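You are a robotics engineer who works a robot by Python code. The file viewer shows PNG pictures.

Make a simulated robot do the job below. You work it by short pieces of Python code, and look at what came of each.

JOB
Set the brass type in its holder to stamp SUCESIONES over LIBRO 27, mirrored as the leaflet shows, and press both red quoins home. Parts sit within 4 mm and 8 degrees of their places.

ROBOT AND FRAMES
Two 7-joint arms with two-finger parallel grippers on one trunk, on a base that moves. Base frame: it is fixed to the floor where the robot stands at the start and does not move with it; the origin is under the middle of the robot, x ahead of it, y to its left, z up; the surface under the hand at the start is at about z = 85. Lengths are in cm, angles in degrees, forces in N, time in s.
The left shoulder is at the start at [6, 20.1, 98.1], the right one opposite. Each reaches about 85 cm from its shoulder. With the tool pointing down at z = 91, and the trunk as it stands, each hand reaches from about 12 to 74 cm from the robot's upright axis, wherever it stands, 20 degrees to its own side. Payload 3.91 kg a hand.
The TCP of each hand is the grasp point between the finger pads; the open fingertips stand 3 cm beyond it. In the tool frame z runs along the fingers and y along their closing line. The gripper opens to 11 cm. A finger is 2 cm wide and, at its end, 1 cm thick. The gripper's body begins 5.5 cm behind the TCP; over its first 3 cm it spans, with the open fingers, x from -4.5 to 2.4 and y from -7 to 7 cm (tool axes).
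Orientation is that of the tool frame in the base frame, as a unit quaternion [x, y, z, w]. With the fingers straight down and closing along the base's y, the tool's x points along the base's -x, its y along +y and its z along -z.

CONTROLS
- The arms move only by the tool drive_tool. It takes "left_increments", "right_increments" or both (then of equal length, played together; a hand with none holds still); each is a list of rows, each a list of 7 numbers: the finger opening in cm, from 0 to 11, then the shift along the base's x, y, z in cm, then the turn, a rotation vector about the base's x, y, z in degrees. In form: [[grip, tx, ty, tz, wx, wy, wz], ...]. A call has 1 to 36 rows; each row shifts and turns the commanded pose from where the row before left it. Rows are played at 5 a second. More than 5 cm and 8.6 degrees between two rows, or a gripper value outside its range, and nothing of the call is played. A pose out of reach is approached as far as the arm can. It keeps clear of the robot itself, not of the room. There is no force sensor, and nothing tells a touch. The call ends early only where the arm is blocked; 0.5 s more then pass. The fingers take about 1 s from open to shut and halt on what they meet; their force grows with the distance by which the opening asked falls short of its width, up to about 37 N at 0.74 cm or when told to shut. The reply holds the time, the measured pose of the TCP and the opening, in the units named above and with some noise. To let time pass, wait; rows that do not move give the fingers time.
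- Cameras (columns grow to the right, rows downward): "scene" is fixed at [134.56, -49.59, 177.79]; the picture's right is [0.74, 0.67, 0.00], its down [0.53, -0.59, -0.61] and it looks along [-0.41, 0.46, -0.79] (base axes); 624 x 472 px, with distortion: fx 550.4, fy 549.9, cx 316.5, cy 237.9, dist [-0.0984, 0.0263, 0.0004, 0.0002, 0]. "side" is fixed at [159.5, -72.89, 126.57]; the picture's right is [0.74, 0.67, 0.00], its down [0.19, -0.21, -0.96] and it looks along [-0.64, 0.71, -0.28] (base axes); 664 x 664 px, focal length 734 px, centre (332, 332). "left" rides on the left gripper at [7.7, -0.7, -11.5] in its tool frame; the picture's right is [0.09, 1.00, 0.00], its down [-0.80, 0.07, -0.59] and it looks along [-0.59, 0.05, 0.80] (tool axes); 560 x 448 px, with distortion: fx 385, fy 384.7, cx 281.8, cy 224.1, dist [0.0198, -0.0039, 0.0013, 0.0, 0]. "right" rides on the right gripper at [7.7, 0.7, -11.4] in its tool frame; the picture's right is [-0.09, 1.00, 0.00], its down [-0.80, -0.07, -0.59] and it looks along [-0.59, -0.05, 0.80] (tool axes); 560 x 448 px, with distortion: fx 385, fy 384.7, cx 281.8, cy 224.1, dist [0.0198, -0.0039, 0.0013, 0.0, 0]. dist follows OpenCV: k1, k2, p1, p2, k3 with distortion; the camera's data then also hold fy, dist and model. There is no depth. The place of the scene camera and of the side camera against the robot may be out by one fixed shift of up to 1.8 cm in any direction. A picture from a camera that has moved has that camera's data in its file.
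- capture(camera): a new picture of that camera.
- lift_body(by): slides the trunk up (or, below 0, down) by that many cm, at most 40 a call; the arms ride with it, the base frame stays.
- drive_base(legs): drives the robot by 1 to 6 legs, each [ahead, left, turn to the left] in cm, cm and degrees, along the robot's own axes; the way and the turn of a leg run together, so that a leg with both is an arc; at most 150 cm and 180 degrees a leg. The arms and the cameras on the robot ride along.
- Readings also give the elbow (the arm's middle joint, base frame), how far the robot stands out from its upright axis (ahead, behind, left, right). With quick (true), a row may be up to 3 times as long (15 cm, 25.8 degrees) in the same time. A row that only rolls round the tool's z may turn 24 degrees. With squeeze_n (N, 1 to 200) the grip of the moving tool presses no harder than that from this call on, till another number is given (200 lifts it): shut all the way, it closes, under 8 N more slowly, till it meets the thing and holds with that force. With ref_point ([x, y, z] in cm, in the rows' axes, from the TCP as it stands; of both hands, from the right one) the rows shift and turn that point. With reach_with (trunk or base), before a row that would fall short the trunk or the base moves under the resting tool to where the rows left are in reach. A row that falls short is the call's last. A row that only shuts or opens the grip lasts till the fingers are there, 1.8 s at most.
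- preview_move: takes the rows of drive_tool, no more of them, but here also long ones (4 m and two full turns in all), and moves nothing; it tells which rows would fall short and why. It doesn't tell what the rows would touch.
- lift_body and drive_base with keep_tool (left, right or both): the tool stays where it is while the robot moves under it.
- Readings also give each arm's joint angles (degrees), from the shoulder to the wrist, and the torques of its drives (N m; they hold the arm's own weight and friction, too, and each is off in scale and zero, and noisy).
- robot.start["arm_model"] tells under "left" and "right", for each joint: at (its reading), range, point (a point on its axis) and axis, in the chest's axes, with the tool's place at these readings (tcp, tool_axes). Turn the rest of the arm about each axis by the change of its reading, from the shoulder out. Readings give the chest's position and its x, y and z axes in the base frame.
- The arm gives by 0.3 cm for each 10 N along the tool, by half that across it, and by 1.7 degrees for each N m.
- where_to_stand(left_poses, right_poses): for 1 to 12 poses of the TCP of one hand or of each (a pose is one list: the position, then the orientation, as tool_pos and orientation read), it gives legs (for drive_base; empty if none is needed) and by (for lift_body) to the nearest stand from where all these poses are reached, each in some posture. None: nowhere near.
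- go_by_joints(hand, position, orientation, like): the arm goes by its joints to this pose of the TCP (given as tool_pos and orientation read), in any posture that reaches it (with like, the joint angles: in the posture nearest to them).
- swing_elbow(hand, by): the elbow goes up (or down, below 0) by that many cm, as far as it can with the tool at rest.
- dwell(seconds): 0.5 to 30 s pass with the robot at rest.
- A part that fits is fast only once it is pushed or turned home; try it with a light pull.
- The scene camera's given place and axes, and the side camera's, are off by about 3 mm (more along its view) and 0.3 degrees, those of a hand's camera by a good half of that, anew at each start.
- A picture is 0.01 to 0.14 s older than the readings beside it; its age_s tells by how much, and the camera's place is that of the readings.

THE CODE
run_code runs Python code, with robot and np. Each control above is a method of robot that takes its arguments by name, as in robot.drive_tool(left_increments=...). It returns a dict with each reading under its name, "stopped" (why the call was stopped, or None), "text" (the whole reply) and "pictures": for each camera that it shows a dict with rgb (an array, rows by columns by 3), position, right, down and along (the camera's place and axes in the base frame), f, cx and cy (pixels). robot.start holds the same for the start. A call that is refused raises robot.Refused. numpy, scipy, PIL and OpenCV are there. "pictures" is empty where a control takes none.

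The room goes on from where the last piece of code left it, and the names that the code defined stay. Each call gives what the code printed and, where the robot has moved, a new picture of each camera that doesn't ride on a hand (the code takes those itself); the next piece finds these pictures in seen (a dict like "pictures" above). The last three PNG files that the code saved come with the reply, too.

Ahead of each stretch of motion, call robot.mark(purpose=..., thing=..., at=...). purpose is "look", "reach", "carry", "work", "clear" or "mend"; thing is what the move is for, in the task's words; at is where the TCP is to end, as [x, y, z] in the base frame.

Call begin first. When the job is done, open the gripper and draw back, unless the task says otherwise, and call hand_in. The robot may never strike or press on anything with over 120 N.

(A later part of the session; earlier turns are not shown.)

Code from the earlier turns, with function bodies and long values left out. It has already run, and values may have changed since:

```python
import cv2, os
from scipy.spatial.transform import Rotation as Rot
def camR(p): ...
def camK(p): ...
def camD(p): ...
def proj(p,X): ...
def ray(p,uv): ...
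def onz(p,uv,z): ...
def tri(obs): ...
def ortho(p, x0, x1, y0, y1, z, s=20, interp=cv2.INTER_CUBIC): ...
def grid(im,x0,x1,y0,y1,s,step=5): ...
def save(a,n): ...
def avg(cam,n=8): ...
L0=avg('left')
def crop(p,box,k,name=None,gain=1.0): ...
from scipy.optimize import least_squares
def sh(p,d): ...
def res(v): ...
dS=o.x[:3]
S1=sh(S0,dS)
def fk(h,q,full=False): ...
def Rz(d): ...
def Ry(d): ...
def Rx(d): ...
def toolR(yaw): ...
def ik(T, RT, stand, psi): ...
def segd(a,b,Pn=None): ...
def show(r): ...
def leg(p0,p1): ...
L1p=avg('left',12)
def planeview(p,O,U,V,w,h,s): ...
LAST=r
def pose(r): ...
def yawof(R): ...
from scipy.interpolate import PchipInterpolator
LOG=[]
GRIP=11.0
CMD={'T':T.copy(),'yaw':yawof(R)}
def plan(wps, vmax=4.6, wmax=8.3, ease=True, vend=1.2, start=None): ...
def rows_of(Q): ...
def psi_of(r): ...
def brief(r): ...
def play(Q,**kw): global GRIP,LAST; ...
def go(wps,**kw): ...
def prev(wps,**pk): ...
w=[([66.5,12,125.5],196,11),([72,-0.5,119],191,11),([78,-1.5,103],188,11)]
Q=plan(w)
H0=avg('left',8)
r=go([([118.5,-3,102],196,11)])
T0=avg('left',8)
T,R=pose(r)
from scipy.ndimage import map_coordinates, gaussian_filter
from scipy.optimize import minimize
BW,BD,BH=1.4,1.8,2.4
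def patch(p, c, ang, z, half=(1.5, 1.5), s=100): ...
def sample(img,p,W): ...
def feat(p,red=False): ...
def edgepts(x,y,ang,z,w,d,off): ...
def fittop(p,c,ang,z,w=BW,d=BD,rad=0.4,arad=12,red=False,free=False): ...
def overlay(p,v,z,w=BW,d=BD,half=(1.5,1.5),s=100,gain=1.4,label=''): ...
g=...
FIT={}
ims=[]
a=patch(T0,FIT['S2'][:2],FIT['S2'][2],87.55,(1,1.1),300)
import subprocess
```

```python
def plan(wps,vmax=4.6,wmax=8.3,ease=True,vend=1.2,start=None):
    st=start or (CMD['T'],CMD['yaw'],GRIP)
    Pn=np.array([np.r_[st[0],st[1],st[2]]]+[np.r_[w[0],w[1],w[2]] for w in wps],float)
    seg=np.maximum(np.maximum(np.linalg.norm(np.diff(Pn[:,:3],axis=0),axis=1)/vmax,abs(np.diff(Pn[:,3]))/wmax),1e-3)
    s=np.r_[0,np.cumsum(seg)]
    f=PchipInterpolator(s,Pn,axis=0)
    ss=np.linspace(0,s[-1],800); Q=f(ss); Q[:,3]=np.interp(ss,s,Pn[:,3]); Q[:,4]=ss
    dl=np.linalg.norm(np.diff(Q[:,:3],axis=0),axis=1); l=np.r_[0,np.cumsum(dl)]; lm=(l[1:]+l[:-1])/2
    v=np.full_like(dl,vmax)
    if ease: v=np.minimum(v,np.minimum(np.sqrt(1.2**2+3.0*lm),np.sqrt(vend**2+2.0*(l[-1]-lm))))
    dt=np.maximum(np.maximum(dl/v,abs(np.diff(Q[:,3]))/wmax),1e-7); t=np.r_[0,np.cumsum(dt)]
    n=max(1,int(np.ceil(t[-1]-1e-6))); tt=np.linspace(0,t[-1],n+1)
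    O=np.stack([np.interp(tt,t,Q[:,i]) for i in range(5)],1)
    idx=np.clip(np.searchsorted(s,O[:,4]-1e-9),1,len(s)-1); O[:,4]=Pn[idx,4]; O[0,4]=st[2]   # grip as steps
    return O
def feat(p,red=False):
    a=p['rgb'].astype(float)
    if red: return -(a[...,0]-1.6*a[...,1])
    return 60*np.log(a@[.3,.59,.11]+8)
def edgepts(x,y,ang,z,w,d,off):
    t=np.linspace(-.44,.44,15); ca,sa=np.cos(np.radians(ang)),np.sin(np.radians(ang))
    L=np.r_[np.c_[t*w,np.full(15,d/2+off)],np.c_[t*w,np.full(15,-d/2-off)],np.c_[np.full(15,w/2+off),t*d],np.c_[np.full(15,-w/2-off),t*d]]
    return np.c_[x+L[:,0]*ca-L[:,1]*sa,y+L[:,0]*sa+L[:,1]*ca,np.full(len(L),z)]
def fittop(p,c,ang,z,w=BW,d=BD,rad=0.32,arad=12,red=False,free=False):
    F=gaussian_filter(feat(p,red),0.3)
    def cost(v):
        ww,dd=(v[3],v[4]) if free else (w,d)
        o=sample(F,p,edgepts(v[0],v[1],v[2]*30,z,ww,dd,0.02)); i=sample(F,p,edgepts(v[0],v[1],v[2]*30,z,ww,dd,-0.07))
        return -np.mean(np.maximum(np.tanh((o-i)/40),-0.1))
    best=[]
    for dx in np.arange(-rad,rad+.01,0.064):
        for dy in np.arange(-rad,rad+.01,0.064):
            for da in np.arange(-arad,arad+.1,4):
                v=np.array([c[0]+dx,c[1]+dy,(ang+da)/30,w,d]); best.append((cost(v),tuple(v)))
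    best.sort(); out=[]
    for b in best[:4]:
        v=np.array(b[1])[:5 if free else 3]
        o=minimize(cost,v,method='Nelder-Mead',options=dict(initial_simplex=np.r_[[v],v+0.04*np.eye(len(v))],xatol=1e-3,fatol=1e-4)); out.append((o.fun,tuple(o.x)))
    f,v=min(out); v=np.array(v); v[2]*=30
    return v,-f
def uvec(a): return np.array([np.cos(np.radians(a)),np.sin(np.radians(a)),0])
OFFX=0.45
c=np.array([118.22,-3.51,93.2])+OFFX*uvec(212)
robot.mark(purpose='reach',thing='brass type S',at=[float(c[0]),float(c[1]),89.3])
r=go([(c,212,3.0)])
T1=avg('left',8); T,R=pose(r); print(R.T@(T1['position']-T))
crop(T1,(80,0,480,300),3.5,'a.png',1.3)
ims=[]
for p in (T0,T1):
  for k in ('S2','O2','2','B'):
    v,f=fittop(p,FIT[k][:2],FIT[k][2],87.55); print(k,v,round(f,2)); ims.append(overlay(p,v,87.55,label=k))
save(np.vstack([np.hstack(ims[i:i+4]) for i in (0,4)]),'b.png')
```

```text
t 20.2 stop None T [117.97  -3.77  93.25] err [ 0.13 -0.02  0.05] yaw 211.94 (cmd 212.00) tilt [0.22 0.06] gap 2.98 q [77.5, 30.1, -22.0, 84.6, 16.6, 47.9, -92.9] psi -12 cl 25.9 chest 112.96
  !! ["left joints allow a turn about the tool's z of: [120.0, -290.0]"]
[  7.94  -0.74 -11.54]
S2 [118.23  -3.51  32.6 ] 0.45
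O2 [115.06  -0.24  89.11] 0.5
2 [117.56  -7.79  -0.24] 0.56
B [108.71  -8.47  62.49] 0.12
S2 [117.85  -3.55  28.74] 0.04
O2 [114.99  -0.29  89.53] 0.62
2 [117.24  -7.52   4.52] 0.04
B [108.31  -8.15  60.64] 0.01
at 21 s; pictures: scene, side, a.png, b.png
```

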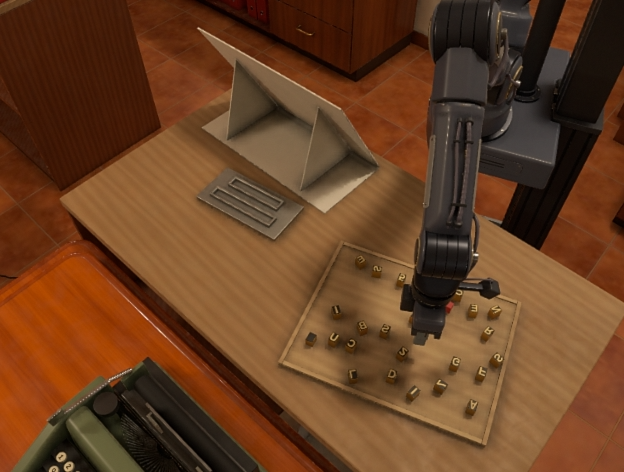

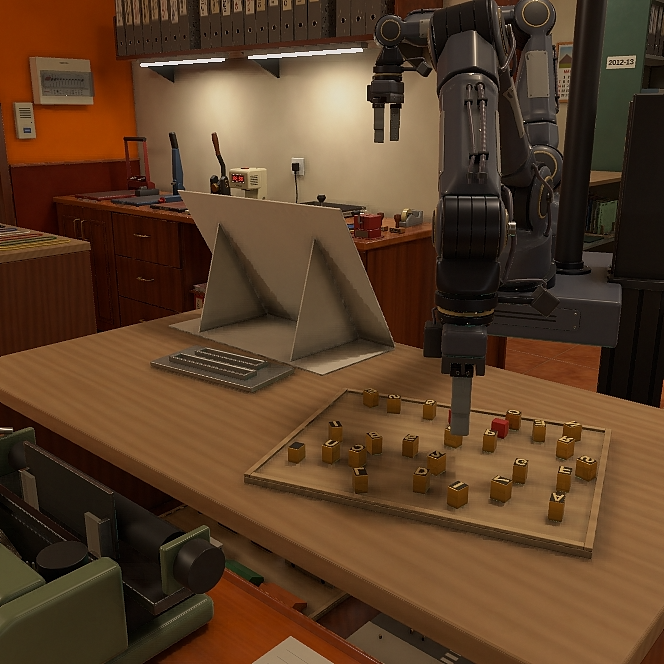

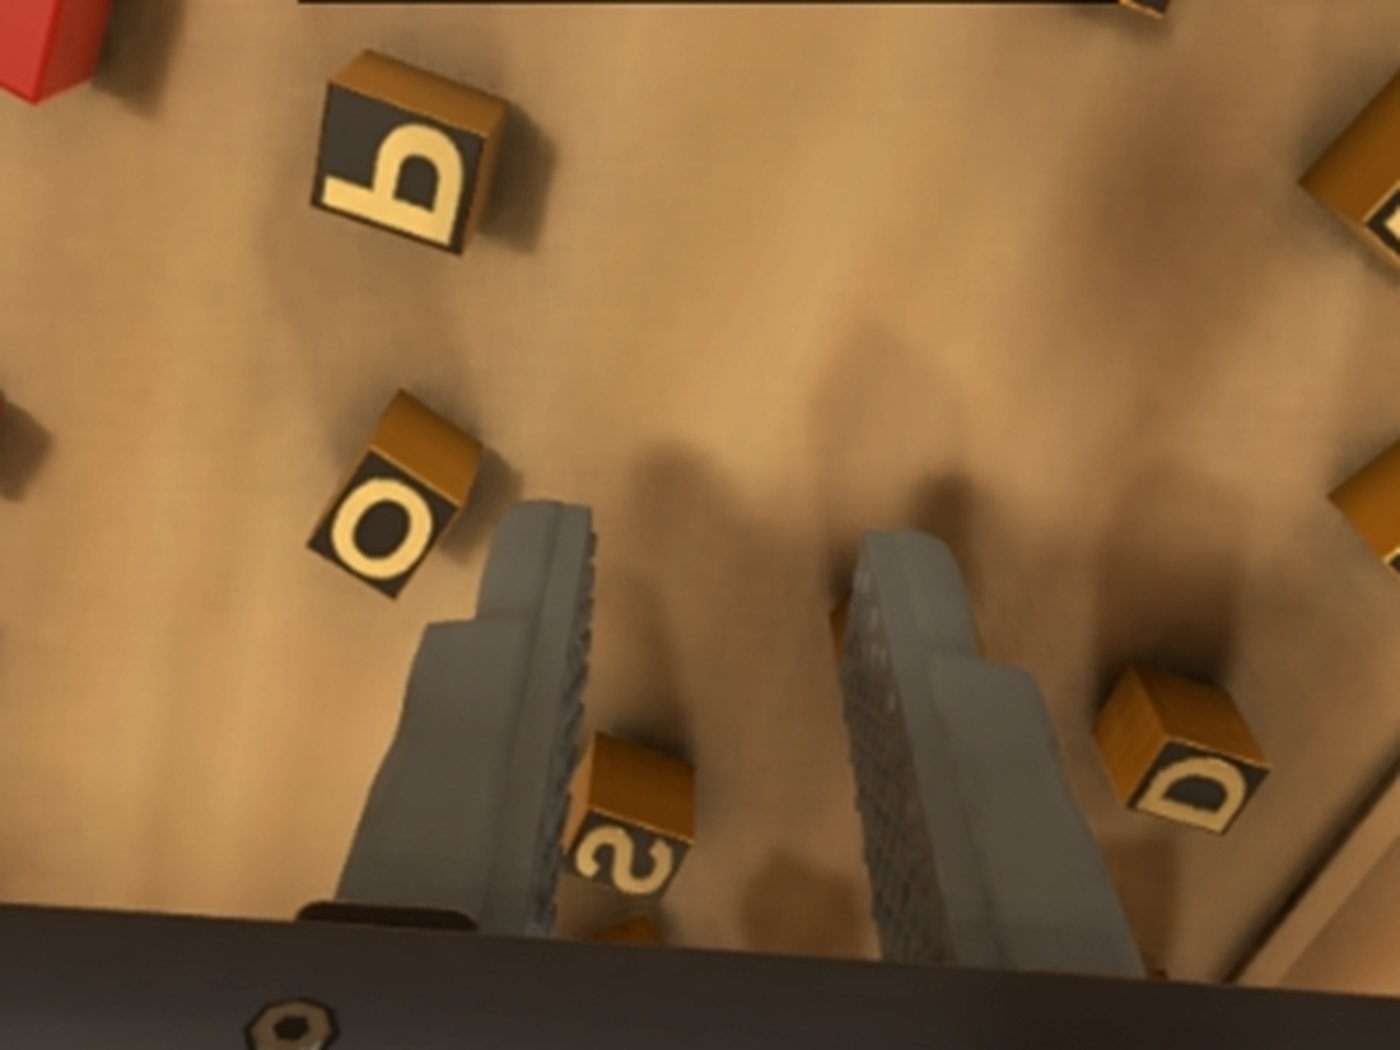

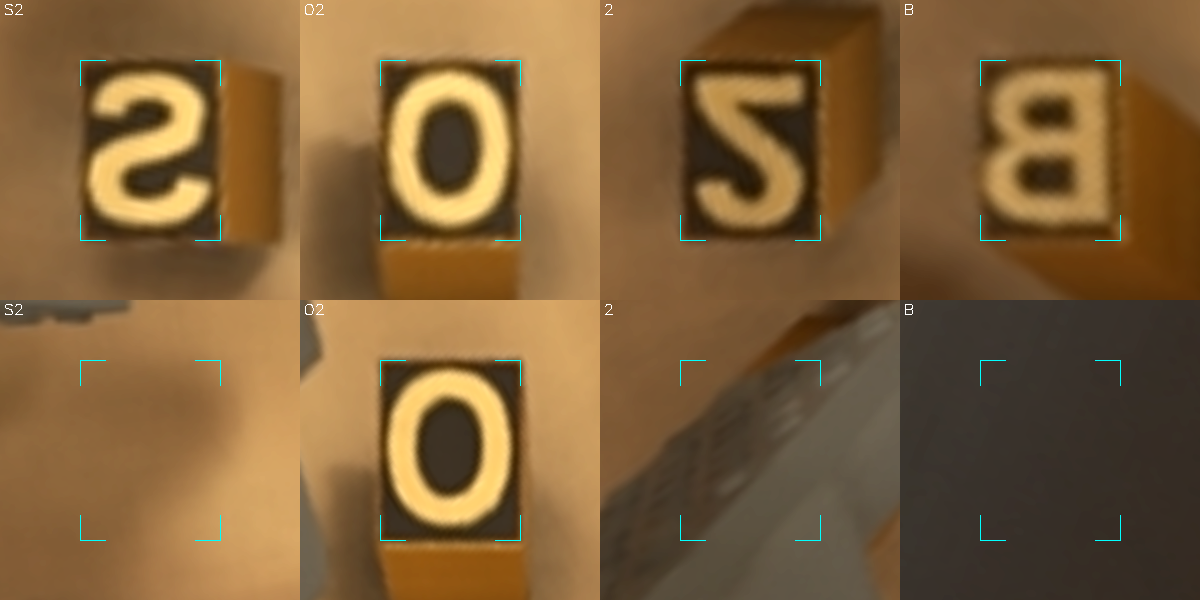

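```python
T2=avg('left',8); Sx=sh(avg('scene',6),dS); Dx=sh(avg('side',4),dS)
print(np.abs(T2['rgb'].astype(int)-T1['rgb']).max())
c=onz(T2,(80+628/3.5,858/3.5),87.55)[0]; print(c)
v,f=fittop(T2,c[:2],15,87.55,arad=20); print(v,f)
a=patch(T2,v[:2],v[2],87.55,(1,1.1),250); save(np.hstack([a,a[::-1,::-1]]),'b.png')
for k in ('P','D','O2'): print(k,fittop(T0,FIT[k][:2],FIT[k][2],87.55),fittop(T2,FIT[k][:2],FIT[k][2],87.55))
save(grid(ortho(Sx,95,135,-20,15,87.55,32),95,135,-20,15,32,5),'a.png')
d=np.abs(Sx['rgb'].astype(int)-S1['rgb']).sum(2); save(np.clip(d*2,0,255).astype(np.uint8),'c.png')
```

```text
10
[112.16  -6.46  87.55]
[112.16  -6.37  13.81] 0.36612405787649605
P (array([119.13,   1.79,  18.38]), np.float64(0.36934008507859595)) (array([119.13,   1.8 ,  18.17]), np.float64(0.4083037651524543))
D (array([118.74, -12.56, 200.05]), np.float64(0.38513778138970806)) (array([118.79, -12.84, 199.09]), np.float64(0.3572772629066998))
O2 (array([115.06,  -0.24,  89.11]), np.float64(0.502204951449832)) (array([114.99,  -0.29,  89.51]), np.float64(0.6179654125863113))
at 21 s; pictures: b.png, a.png, c.png
```

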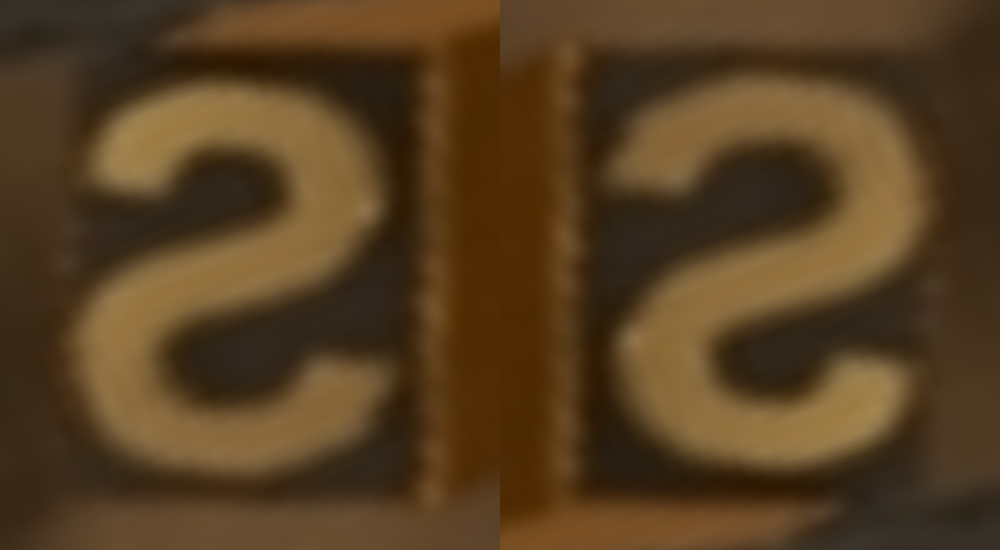

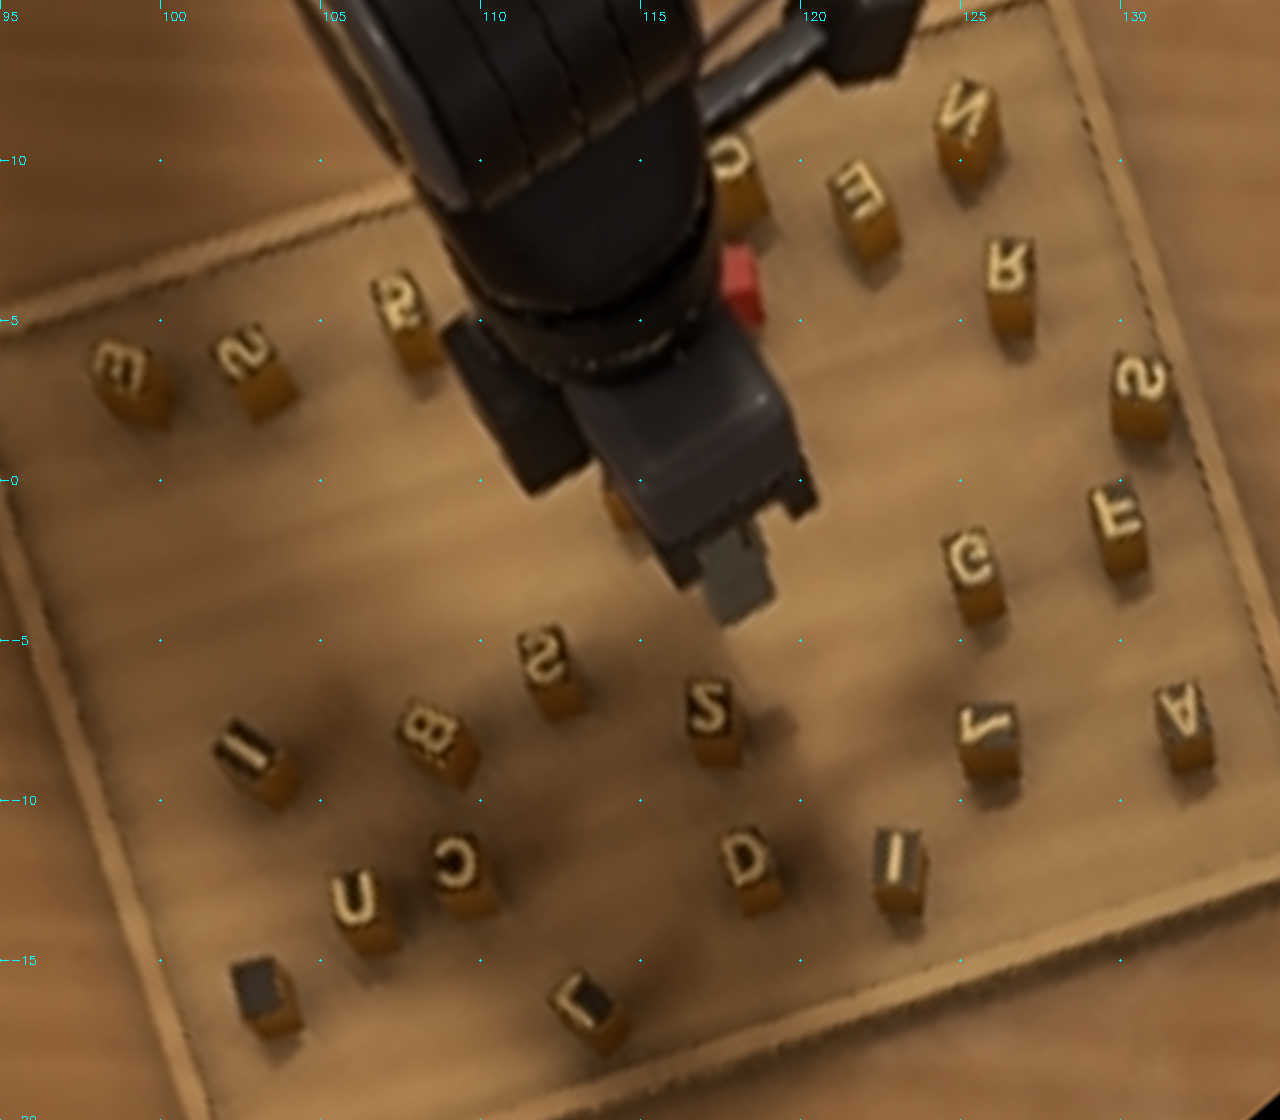

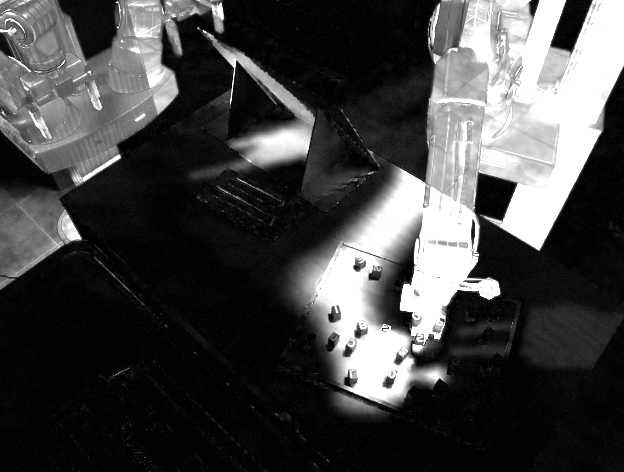

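```python
c=np.array([112.2,-6.35,93.2])+OFFX*uvec(193.8)
robot.mark(purpose='reach',thing='brass type S',at=[float(c[0]),float(c[1]),89.3])
r=go([(c,193.8,3.0)])
T3=avg('left',8); T,R=pose(r); print(R.T@(T3['position']-T))
crop(T3,(0,0,560,300),2.8,'a.png',1.4)
FIT['S2']=np.array([112.16,-6.37,13.8])
ims=[]
for k in ('S2','O2','2','D','B','C','U','P'):
    v,f=fittop(T3,FIT[k][:2],FIT[k][2],87.55,rad=.448); print(k,v,round(f,2)); ims.append(overlay(T3,v,87.55,label=k))
save(np.vstack([np.hstack(ims[i:i+4]) for i in (0,4)]),'b.png')
```

```text
t 21.8 stop None T [111.75  -6.31  93.31] err [-0.01  0.15  0.11] yaw 193.78 (cmd 193.80) tilt [-0.11 -0.01] gap 2.98 q [71.6, 30.2, -18.5, 83.6, 10.8, 47.7, -99.1] psi -7 cl 25.2 chest 112.96
  !! ["left joints allow a turn about the tool's z of: [110.0, -300.0]"]
[  7.69  -0.76 -11.48]
S2 [112.18  -6.21  14.04] 0.56
O2 [115.    -0.13  90.85] 0.43
2 [117.56  -7.84   0.78] 0.61
D [118.76 -12.69 198.25] 0.73
B [108.54  -8.5   64.  ] 0.49
C [109.42 -12.86 186.79] 0.2
U [106.18 -14.76 222.96] 0.1
P [120.92   1.78   7.14] 0.2
at 22 s; pictures: scene, side, a.png, b.png
```

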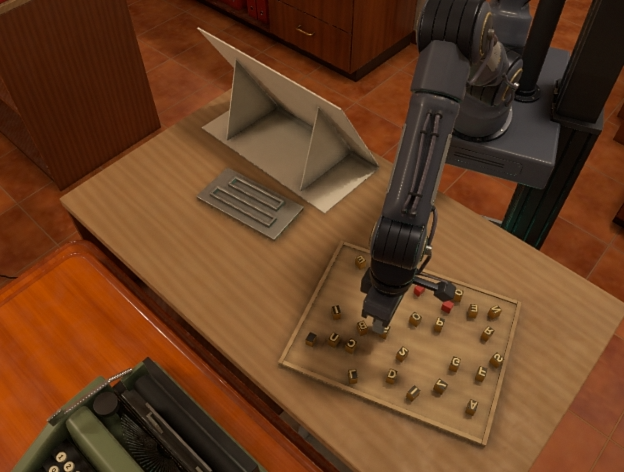

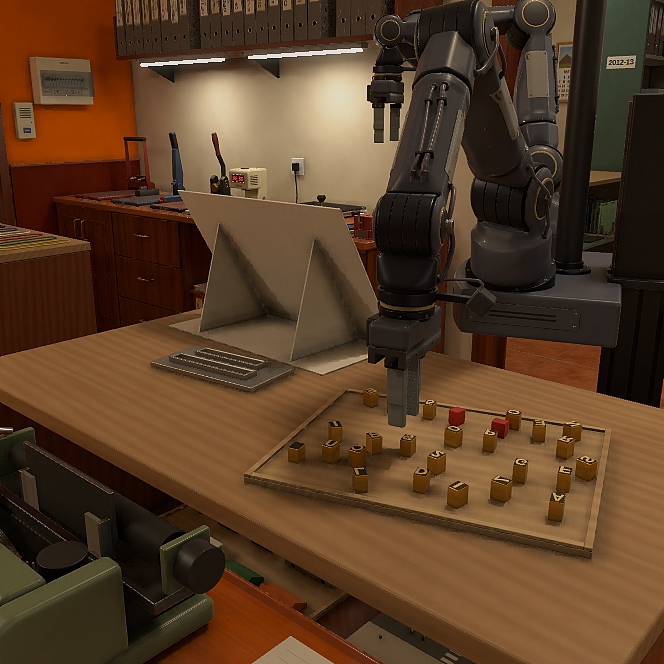

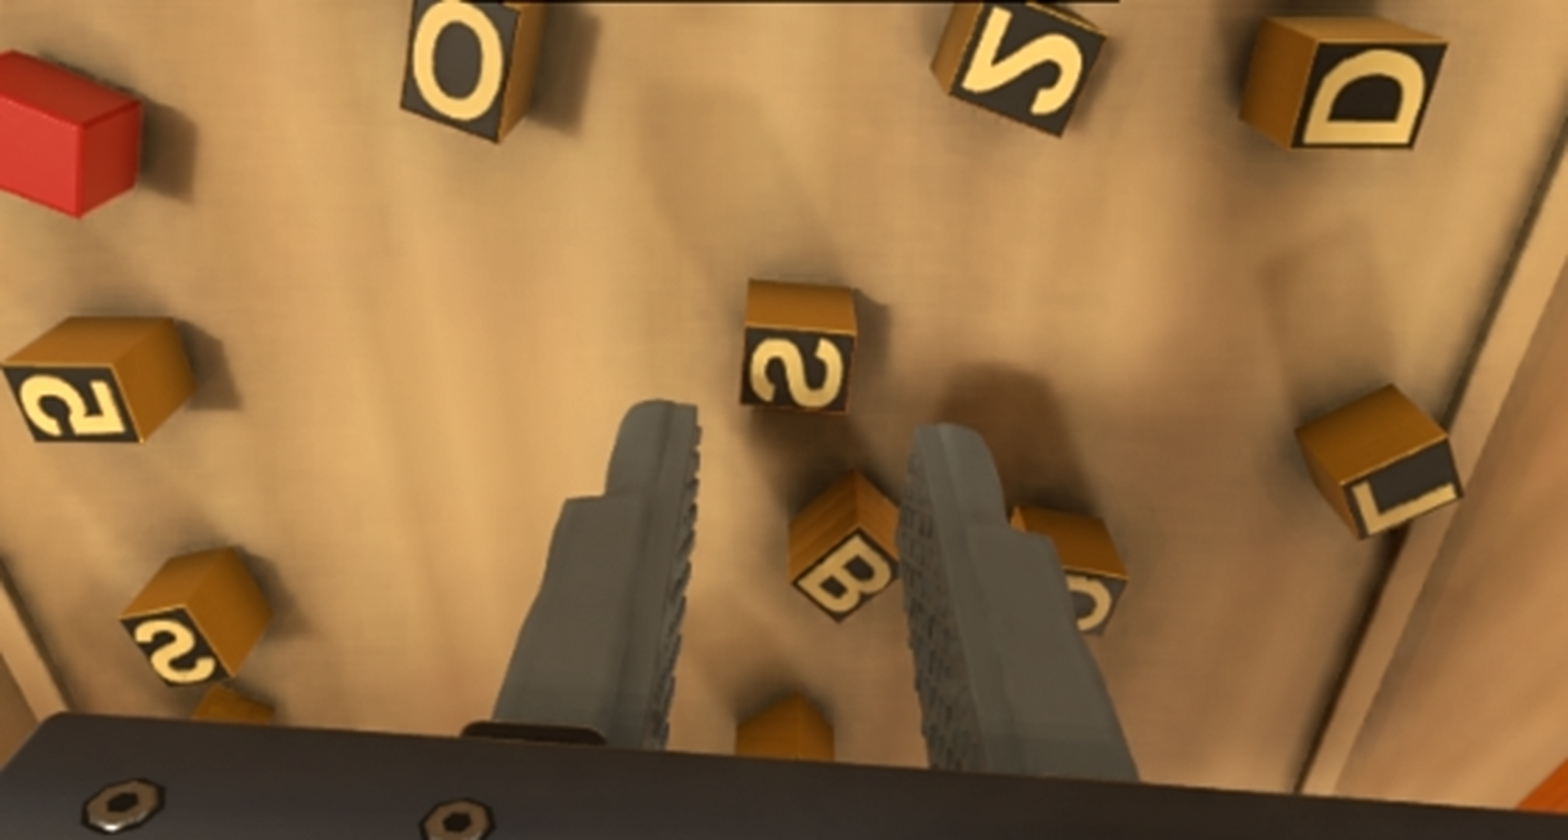

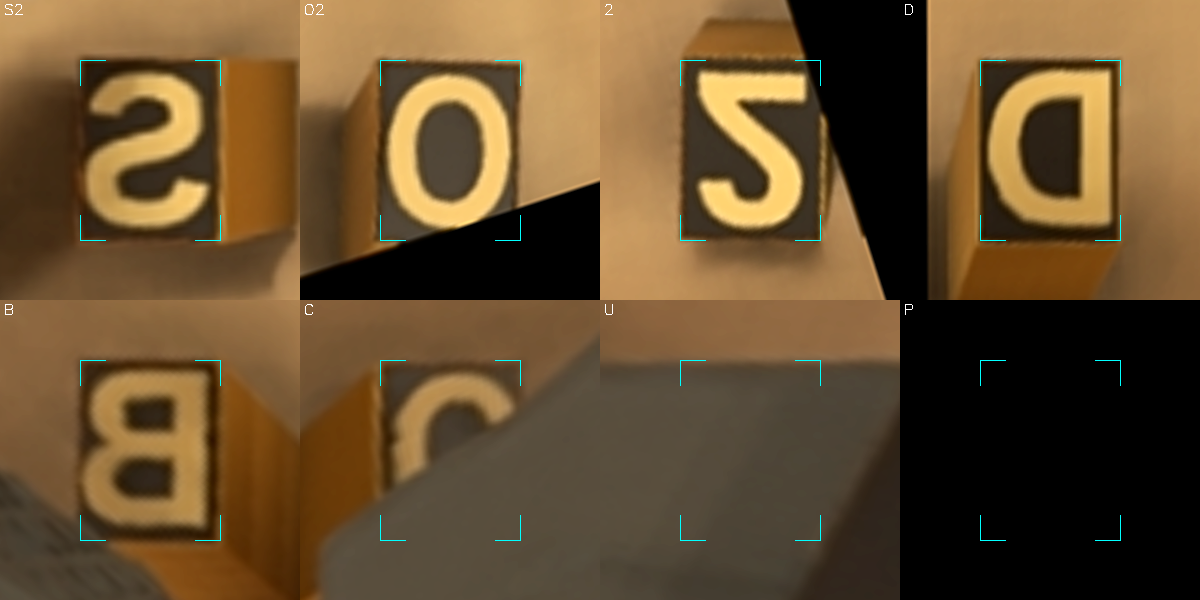

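```python
VIEWS=[(L0,robot.start),(L1p,None),(H0,LOG[0]),(T0,LOG[1]),(T2,LOG[2]),(T3,LOG[3])]
np.set_printoptions(precision=4)
Rs=[];ts=[]
for p,r in VIEWS:
    if r is None: continue
    T,R=pose(r); Rs.append(camR(p)@R); ts.append(R.T@(p['position']-T)); print(Rs[-1].ravel(),ts[-1])
RC=Rot.from_matrix(np.array(Rs)).mean().as_matrix(); TC=np.array([7.72,-0.72,-11.5]); print(RC)
np.set_printoptions(precision=2)
def toolcam(p,dt=np.zeros(3),dr=np.zeros(3)):
    q=dict(p); Rm=RC@Rot.from_rotvec(np.radians(dr)).as_matrix().T
    q['position']=TC+dt; q['right'],q['down'],q['along']=Rm; return q
tc=toolcam(T3)
for uv,y in [((247.7,144.1),-1.49),((327.7,151.3),1.49),((146.4,135.8),-5.5),((150.9,175.8),-5.5),((424.4,159.2),5.5),((410.9,198.6),5.5)]:
    d=ray(tc,uv)[0]; print(uv,'at z=3',TC+d*(3-TC[2])/d[2],'at y',TC+d*(y-TC[1])/d[1])
a=np.hstack([crop(T3,(215,125,365,225),6,gain=1.8)]); save(a,'a.png')
save(np.hstack([crop(H0,(110,120,180,200),9,gain=1.8),crop(H0,(395,140,465,220),9,gain=1.8)]),'b.png')
for p in (T0,T2,T3):
    print(p['position'])
```

```text
[ 0.0894  0.996  -0.0009 -0.8014  0.0714 -0.5938 -0.5913  0.0538  0.8046] [  7.68  -0.75 -11.52]
[ 0.0863  0.9962 -0.0022 -0.8017  0.068  -0.5939 -0.5915  0.0529  0.8045] [  7.8131  -0.7828 -11.4293]
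[ 0.0876  0.9962  0.0007 -0.8008  0.0707 -0.5947 -0.5925  0.0516  0.804 ] [  7.751   -0.659  -11.4766]
[ 0.0876  0.9961  0.0003 -0.8007  0.0705 -0.5949 -0.5926  0.0518  0.8038] [  7.9406  -0.7449 -11.5404]
[ 0.0877  0.9962 -0.0016 -0.8022  0.0697 -0.5931 -0.5907  0.0532  0.8052] [  7.689   -0.7574 -11.4751]
[[ 0.0877  0.9961 -0.0008]
 [-0.8014  0.0701 -0.5941]
 [-0.5917  0.0527  0.8044]]
(247.7, 144.1) at z=3 [ 0.96 -1.5   3.  ] at y [ 1.06 -1.49  2.77]
(327.7, 151.3) at z=3 [0.92 1.78 3.  ] at y [1.72 1.49 1.31]
(146.4, 135.8) at z=3 [ 0.96 -5.54  3.  ] at y [ 1.01 -5.5   2.88]
(150.9, 175.8) at z=3 [-0.87 -5.57  3.  ] at y [-0.75 -5.5   2.79]
(424.4, 159.2) at z=3 [0.92 5.84 3.  ] at y [1.26 5.5  2.26]
(410.9, 198.6) at z=3 [-1.03  5.84  3.  ] at y [-0.59  5.5   2.26]
[126.    -0.14 113.57]
[124.27   1.05 104.82]
[119.06  -3.74 104.77]
at 22 s; pictures: a.png, b.png
```

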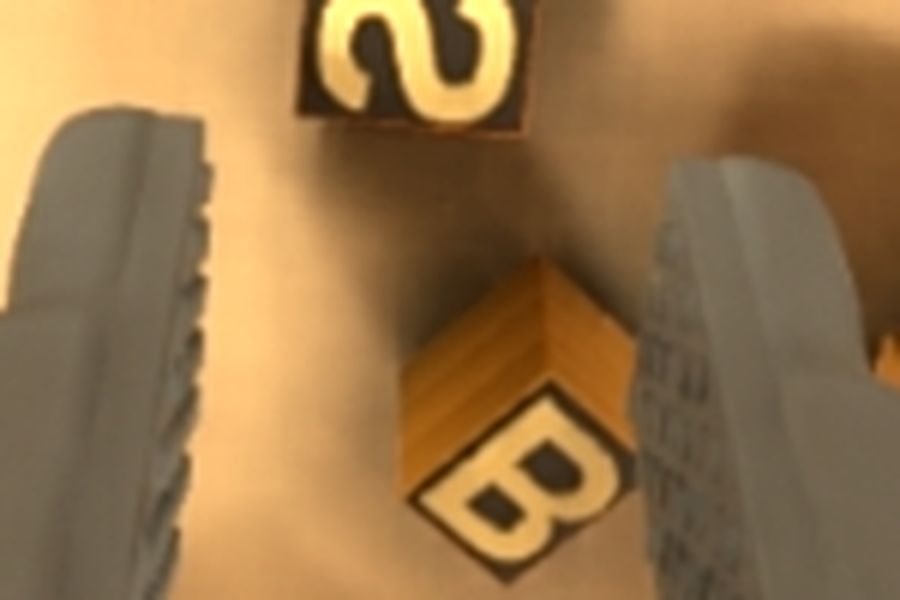

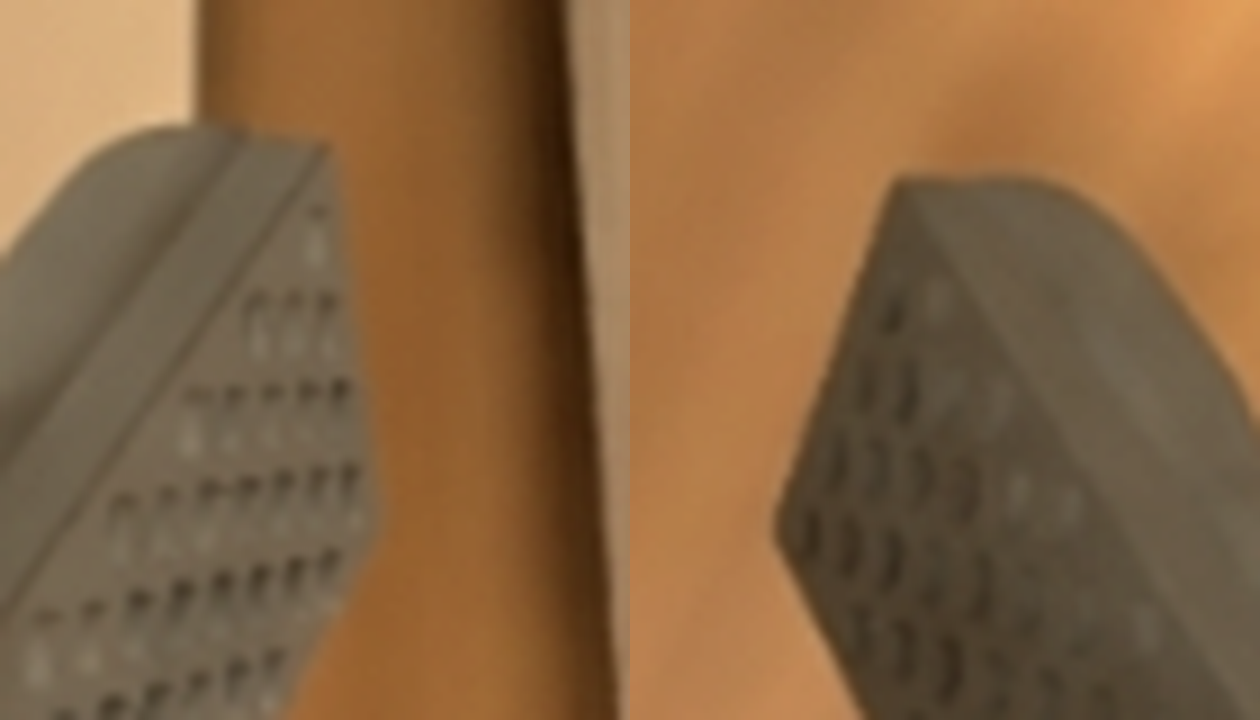

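```python
def corr(p,cal):
    # true camera from the reported one; cal = dt (tool axes), dr (deg, tool axes)
    q=dict(p); Rt=(np.linalg.inv(camR(p))@RC)   # tool axes in base
    Rt=Rot.from_matrix(Rt).as_matrix()
    Rm=RC@Rot.from_rotvec(np.radians(cal[3:6])).as_matrix().T@Rt.T
    q['position']=p['position']+Rt@cal[:3]; q['right'],q['down'],q['along']=Rm
    q['Rt']=Rt; q['T']=p['position']-Rt@TC
    return q
FIT['5']=np.array([107.8,5.2,200]); FIT['L']=np.array([113.4,-16.9,40]); FIT['S1']=np.array([102.7,3.4,-60])
OBS=[]  # (name, picture, uv)
ims=[]
for nm,p,ks in (('T0',T0,['O2','2','D','B','P','S1','C']),('T2',T2,['O2','P','D','S2']),('T3',T3,['S2','2','D','B','S1','L','5'])):
    for k in ks:
        v,f=fittop(p,FIT[k][:2],FIT[k][2],87.55,rad=.448,arad=16 if k in('L','5') else 8); ims.append(overlay(p,v,87.55,label=nm+k,s=70)); print(nm,k,v,round(f,2))
        OBS.append((k,p,proj(p,np.r_[v[:2],87.55])))
save(np.vstack([np.hstack(ims[i:i+6]) for i in (0,6,12)]),'a.png')
FING=[((247.9,144.6),(1,-1,2.98)),((327.0,151.3),(1,1,2.98)),((146.4,135.8),(1,-1,10.99)),((151.7,179.0),(-1,-1,10.99)),((424.2,159.3),(1,1,10.99)),((410.6,199.0),(-1,1,10.99))]
def bundle(OBS,show=True):
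    names=sorted(set(o[0] for o in OBS)); pics=[]
    for o in OBS:
        if not any(o[1] is q for q in pics): pics.append(o[1])
    def res(v):
        cal=v[:6]; z=v[6]; fw,fo=v[7:9]; XY=v[9:9+2*len(names)].reshape(-1,2); dp=v[9+2*len(names):].reshape(-1,6); r=[]
        cs=[corr(p,cal+dp[i]) for i,p in enumerate(pics)]
        for k,p,uv in OBS:
            i=[j for j,q in enumerate(pics) if q is p][0]
            r+=list((proj(cs[i],np.r_[XY[names.index(k)],z])-uv)/0.4)
        tc=toolcam(T3,cal[:3],cal[3:6])
        for uv,(sx,sy,g) in FING: r+=list((proj(tc,np.array([sx*fw,sy*(g/2+fo),3]))-uv)/0.7)
        r+=list(cal[:3]/0.17)+list(cal[3:]/0.17)+list((dp[:,:3]/0.04).ravel())+list((dp[:,3:]/0.08).ravel())
        return np.array(r)
    v0=np.r_[np.zeros(6),87.55,1,0.14,np.ravel([onz([o for o in OBS if o[0]==k][0][1],[o for o in OBS if o[0]==k][0][2],87.55)[0,:2] for k in names]),np.zeros(6*len(pics))]
    o=least_squares(res,v0); sd=np.sqrt(np.diag(np.linalg.inv(o.jac.T@o.jac)))
    print('cal',o.x[:6],'z',o.x[6],'finger',o.x[7:9],'sd',sd[:9],'chi2/n',2*o.cost/len(o.fun))
    if show: print(o.fun[:2*len(OBS)+12]); print(o.x[9+2*len(names):].reshape(-1,6))
    return o.x[:6],o.x[6],dict(zip(names,o.x[9:9+2*len(names)].reshape(-1,2)))
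CAL,ZT,XY=bundle(OBS); print(XY)
```

```text
T0 O2 [115.06  -0.24  89.11] 0.5
T0 2 [117.56  -7.79  -0.24] 0.56
T0 D [118.74 -12.56 200.05] 0.39
T0 B [108.09  -8.63  58.81] 0.13
T0 P [119.13   1.79  18.39] 0.37
T0 S1 [102.82   3.49 -59.69] 0.25
T0 C [109.09 -12.27 183.25] 0.16
T2 O2 [114.99  -0.29  89.51] 0.62
T2 P [119.13   1.8   18.17] 0.41
T2 D [118.79 -12.84 199.09] 0.36
T2 S2 [112.16  -6.37  13.82] 0.37
T3 S2 [112.18  -6.21  14.04] 0.56
T3 2 [117.56  -7.84   0.78] 0.61
T3 D [118.76 -12.69 198.25] 0.73
T3 B [108.54  -8.5   64.  ] 0.49
T3 S1 [102.58   3.61 -58.79] 0.47
T3 L [113.52 -17.34  50.85] 0.44
T3 5 [107.57   5.3  198.52] 0.73
cal [-0.05 -0.14  0.14 -0.02  0.1  -0.09] z 87.73931945654473 finger [0.97 0.13] sd [0.06 0.04 0.08 0.13 0.14 0.11 0.14 0.01 0.03] chi2/n 1.800678300033387
[-0.64  1.11  0.36  2.11  2.04  1.72  0.97 -7.88 -1.08  0.2  -1.32  2.43 -0.   -0.    0.62 -0.69  0.69  0.03 -1.07  0.24 -0.82  0.27  0.59 -0.37 -0.24 -1.02
 -0.53 -1.23 -0.47  4.87  0.81 -1.71 -0.   -0.    0.   -0.   -0.11  0.07  0.64 -0.16 -0.11  0.57  0.15  0.17 -0.29 -0.43 -0.34 -0.24]
[[-0.02  0.02 -0.03  0.03  0.02 -0.06]
 [-0.01 -0.02  0.04  0.01  0.    0.11]
 [ 0.03 -0.   -0.02 -0.07 -0.   -0.04]]
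{'2': array([117.58,  -7.64]), '5': array([107.76,   5.21]), 'B': array([108.62,  -8.34]), 'C': array([109.29, -12.03]), 'D': array([118.78, -12.39]), 'L': array([113.63, -16.99]), 'O2': array([115.11,  -0.14]), 'P': array([119.14,   1.89]), 'S1': array([102.94,   3.52]), 'S2': array([112.31,  -6.07])}
at 22 s; pictures: a.png
```

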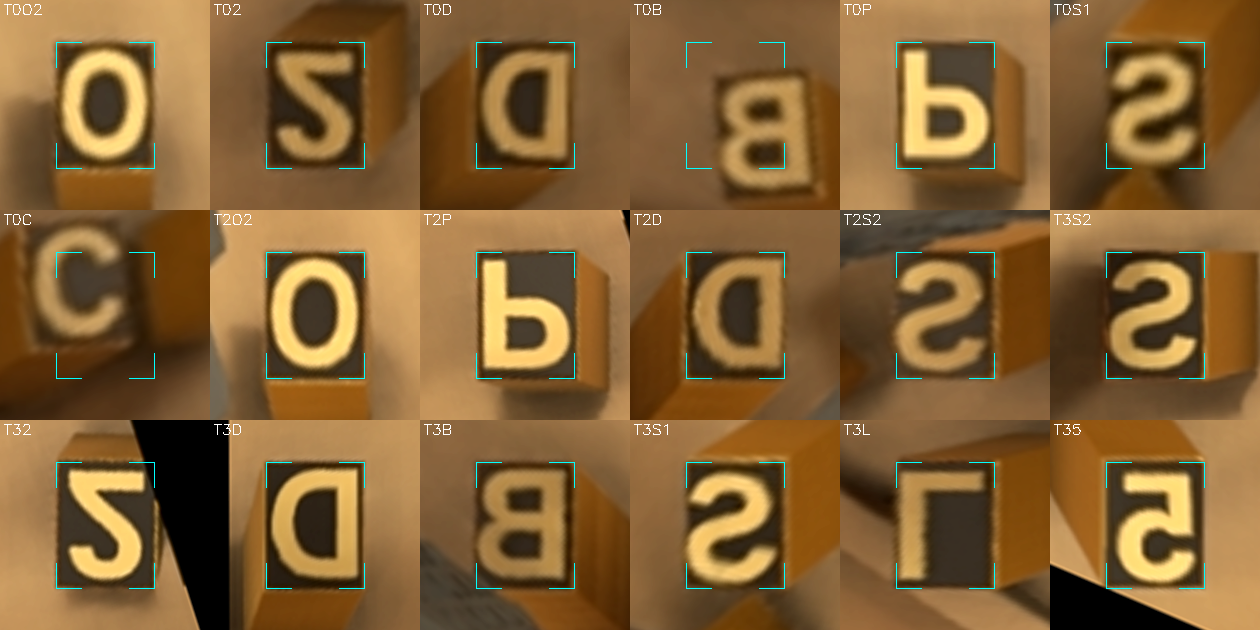

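```python
OBS=[o for i,o in enumerate(OBS) if i not in(3,6)]
CAL,ZT,XY=bundle(OBS)
def look(n=6):
    p=avg('left',n); q=corr(p,CAL); q['raw']=p; q['r']=LAST; return q
c3=corr(T3,CAL); v,f=fittop(c3,XY['S2'],14,ZT); print(v,f,'TCP by cam',c3['T'],'cmd',CMD['T'])
def tcp_now(c):  # mean of the reading and the camera's place
    return 0.7*c['T']+0.3*np.array(LAST['left_tool_pos'])
tgt=np.r_[v[:2],ZT+1.8]+OFFX*uvec(v[2]+180)
cmd=tgt-(tcp_now(c3)-CMD['T']); print(tgt,cmd)
robot.mark(purpose='reach',thing='brass type S',at=[float(x) for x in tgt])
r=go([(cmd,v[2]+180,3.0)])
G0=look(); print(G0['T'],G0['T']-tgt)
v2,f=fittop(G0,v[:2],v[2],ZT); print(v2,f, G0['Rt'].T@(np.r_[v2[:2],ZT]-G0['T']))
crop(G0,(180,80,400,280),5,'a.png',1.6)
```

```text
cal [-0.02 -0.12  0.15  0.07 -0.02 -0.06] z 87.95563743048459 finger [0.98 0.13] sd [0.06 0.04 0.08 0.13 0.14 0.11 0.14 0.01 0.03] chi2/n 0.21789759056251135
[-0.31  0.3   0.23  0.46  0.9  -0.07 -0.76 -0.25  0.15  0.23  0.26 -0.16  0.41  0.28 -1.01  0.4  -0.18 -0.47  0.23  0.26 -0.14 -0.22  0.08 -0.38  0.   -0.
 -0.1  -0.12 -0.   -0.    0.   -0.   -0.18  0.06  0.62 -0.16 -0.07  0.54  0.27  0.1  -0.21 -0.39 -0.31 -0.18]
[[-0.01  0.01 -0.04 -0.02 -0.05 -0.03]
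 [-0.04 -0.02  0.04  0.02 -0.02  0.07]
 [ 0.06  0.    0.   -0.    0.07 -0.03]]
[112.34  -6.01  14.11] 0.5813769427157005 TCP by cam [111.73  -6.29  93.28] cmd [111.76  -6.46  93.2 ]
[111.91  -6.12  89.76] [111.94  -6.28  89.67]
t 22.6 stop None T [111.95  -6.36  89.8 ] err [ 0.01 -0.08  0.13] yaw 194.25 (cmd 194.11) tilt [-0.01  0.11] gap 2.98 q [72.9, 34.5, -17.5, 83.3, 12.1, 43.9, -99.7] psi -8 cl 24.3 chest 112.96
  !! ["left joints allow a turn about the tool's z of: [110.0, -300.0]"]
[111.97  -6.29  89.69] [ 0.06 -0.17 -0.06]
[112.38  -6.09  13.31] 0.5706592438376837 [ 0.45 -0.08  1.74]
at 23 s; pictures: scene, side, a.png
```

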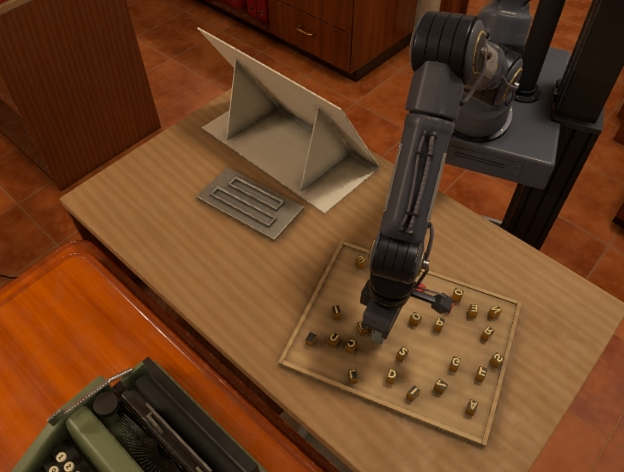

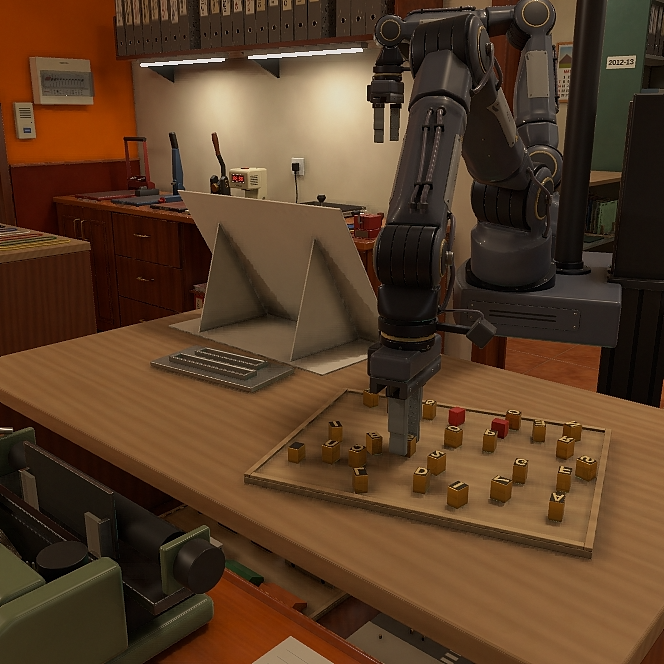

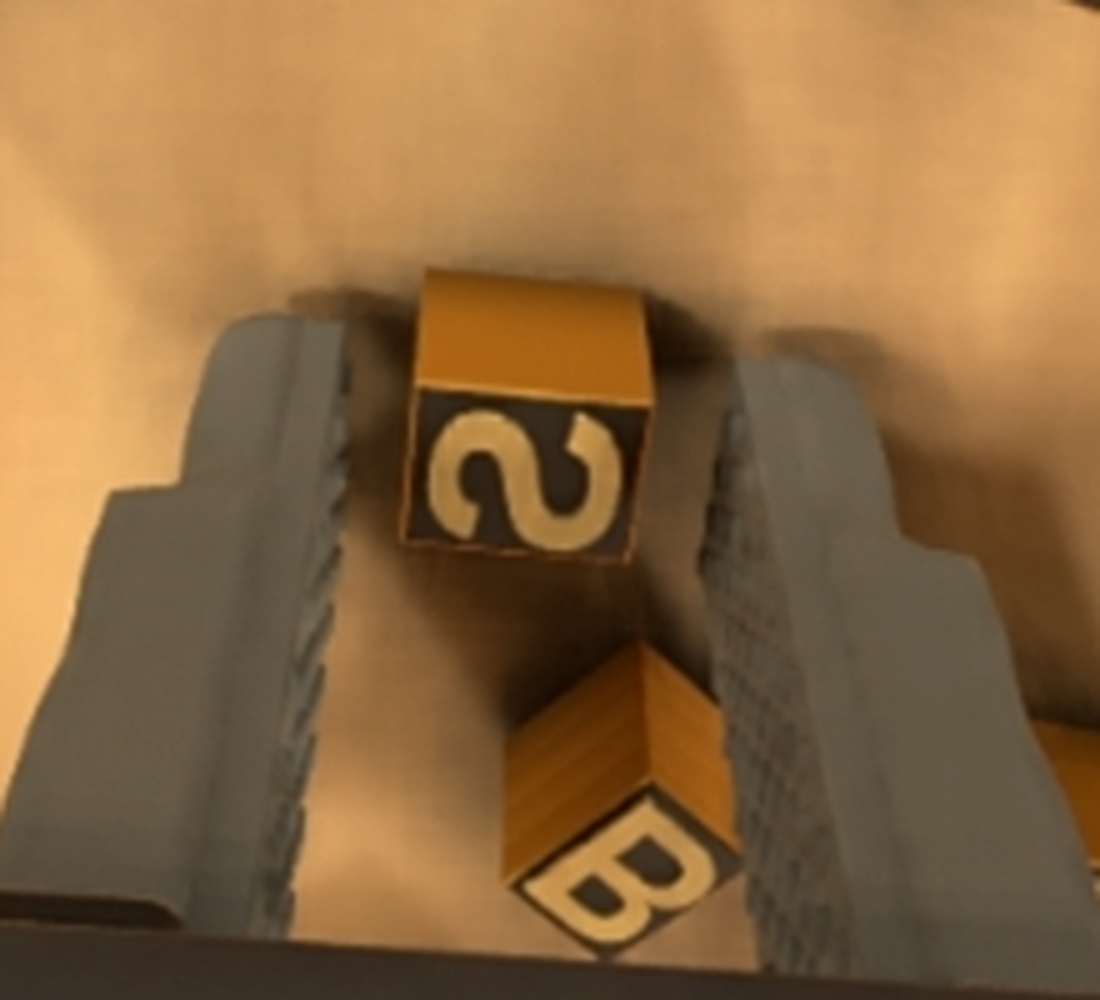

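```python
def grip(g,**kw):
    Q=np.array([np.r_[CMD['T'],CMD['yaw'],GRIP],np.r_[CMD['T'],CMD['yaw'],g]]); return play(Q,**kw)
r=grip(0.0,squeeze_n=20)
G1=look(); print(G1['T'])
v2,f=fittop(G1,v2[:2],v2[2],ZT); print(v2,f, G1['Rt'].T@(np.r_[v2[:2],ZT]-G1['T']))
crop(G1,(180,80,400,280),5,'a.png',1.6)
Hc=corr(H0,CAL)
a=patch(Hc,(70,-0.5),7.5,86.5,(10,4.5),80); a=np.clip(a*1.5,0,255).astype(np.uint8).copy()
for u in range(-10,10): cv2.line(a,(int((u+10)*80),0),(int((u+10)*80),10),(0,255,255),1); cv2.putText(a,str(u),(int((u+10)*80)+2,22),0,.4,(0,255,255))
for w in range(-4,5): cv2.line(a,(0,int((4.5-w)*80)),(10,int((4.5-w)*80)),(0,255,255),1); cv2.putText(a,str(w),(12,int((4.5-w)*80)+4),0,.4,(0,255,255))
save(a,'b.png')
```

```text
t 24.0 stop None T [112.03  -6.16  89.82] err [0.09 0.12 0.15] yaw 194.14 (cmd 194.11) tilt [0.19 0.37] gap 1.72 q [72.8, 34.4, -17.6, 83.2, 11.9, 44.2, -99.6] psi -8 cl 24.3 chest 112.96
  !! ["left joints allow a turn about the tool's z of: [110.0, -300.0]"]
[112.03  -6.17  89.93]
[112.33  -6.1   13.75] 0.7185944606570013 [0.3  0.02 1.98]
at 24 s; pictures: scene, side, a.png, b.png
```

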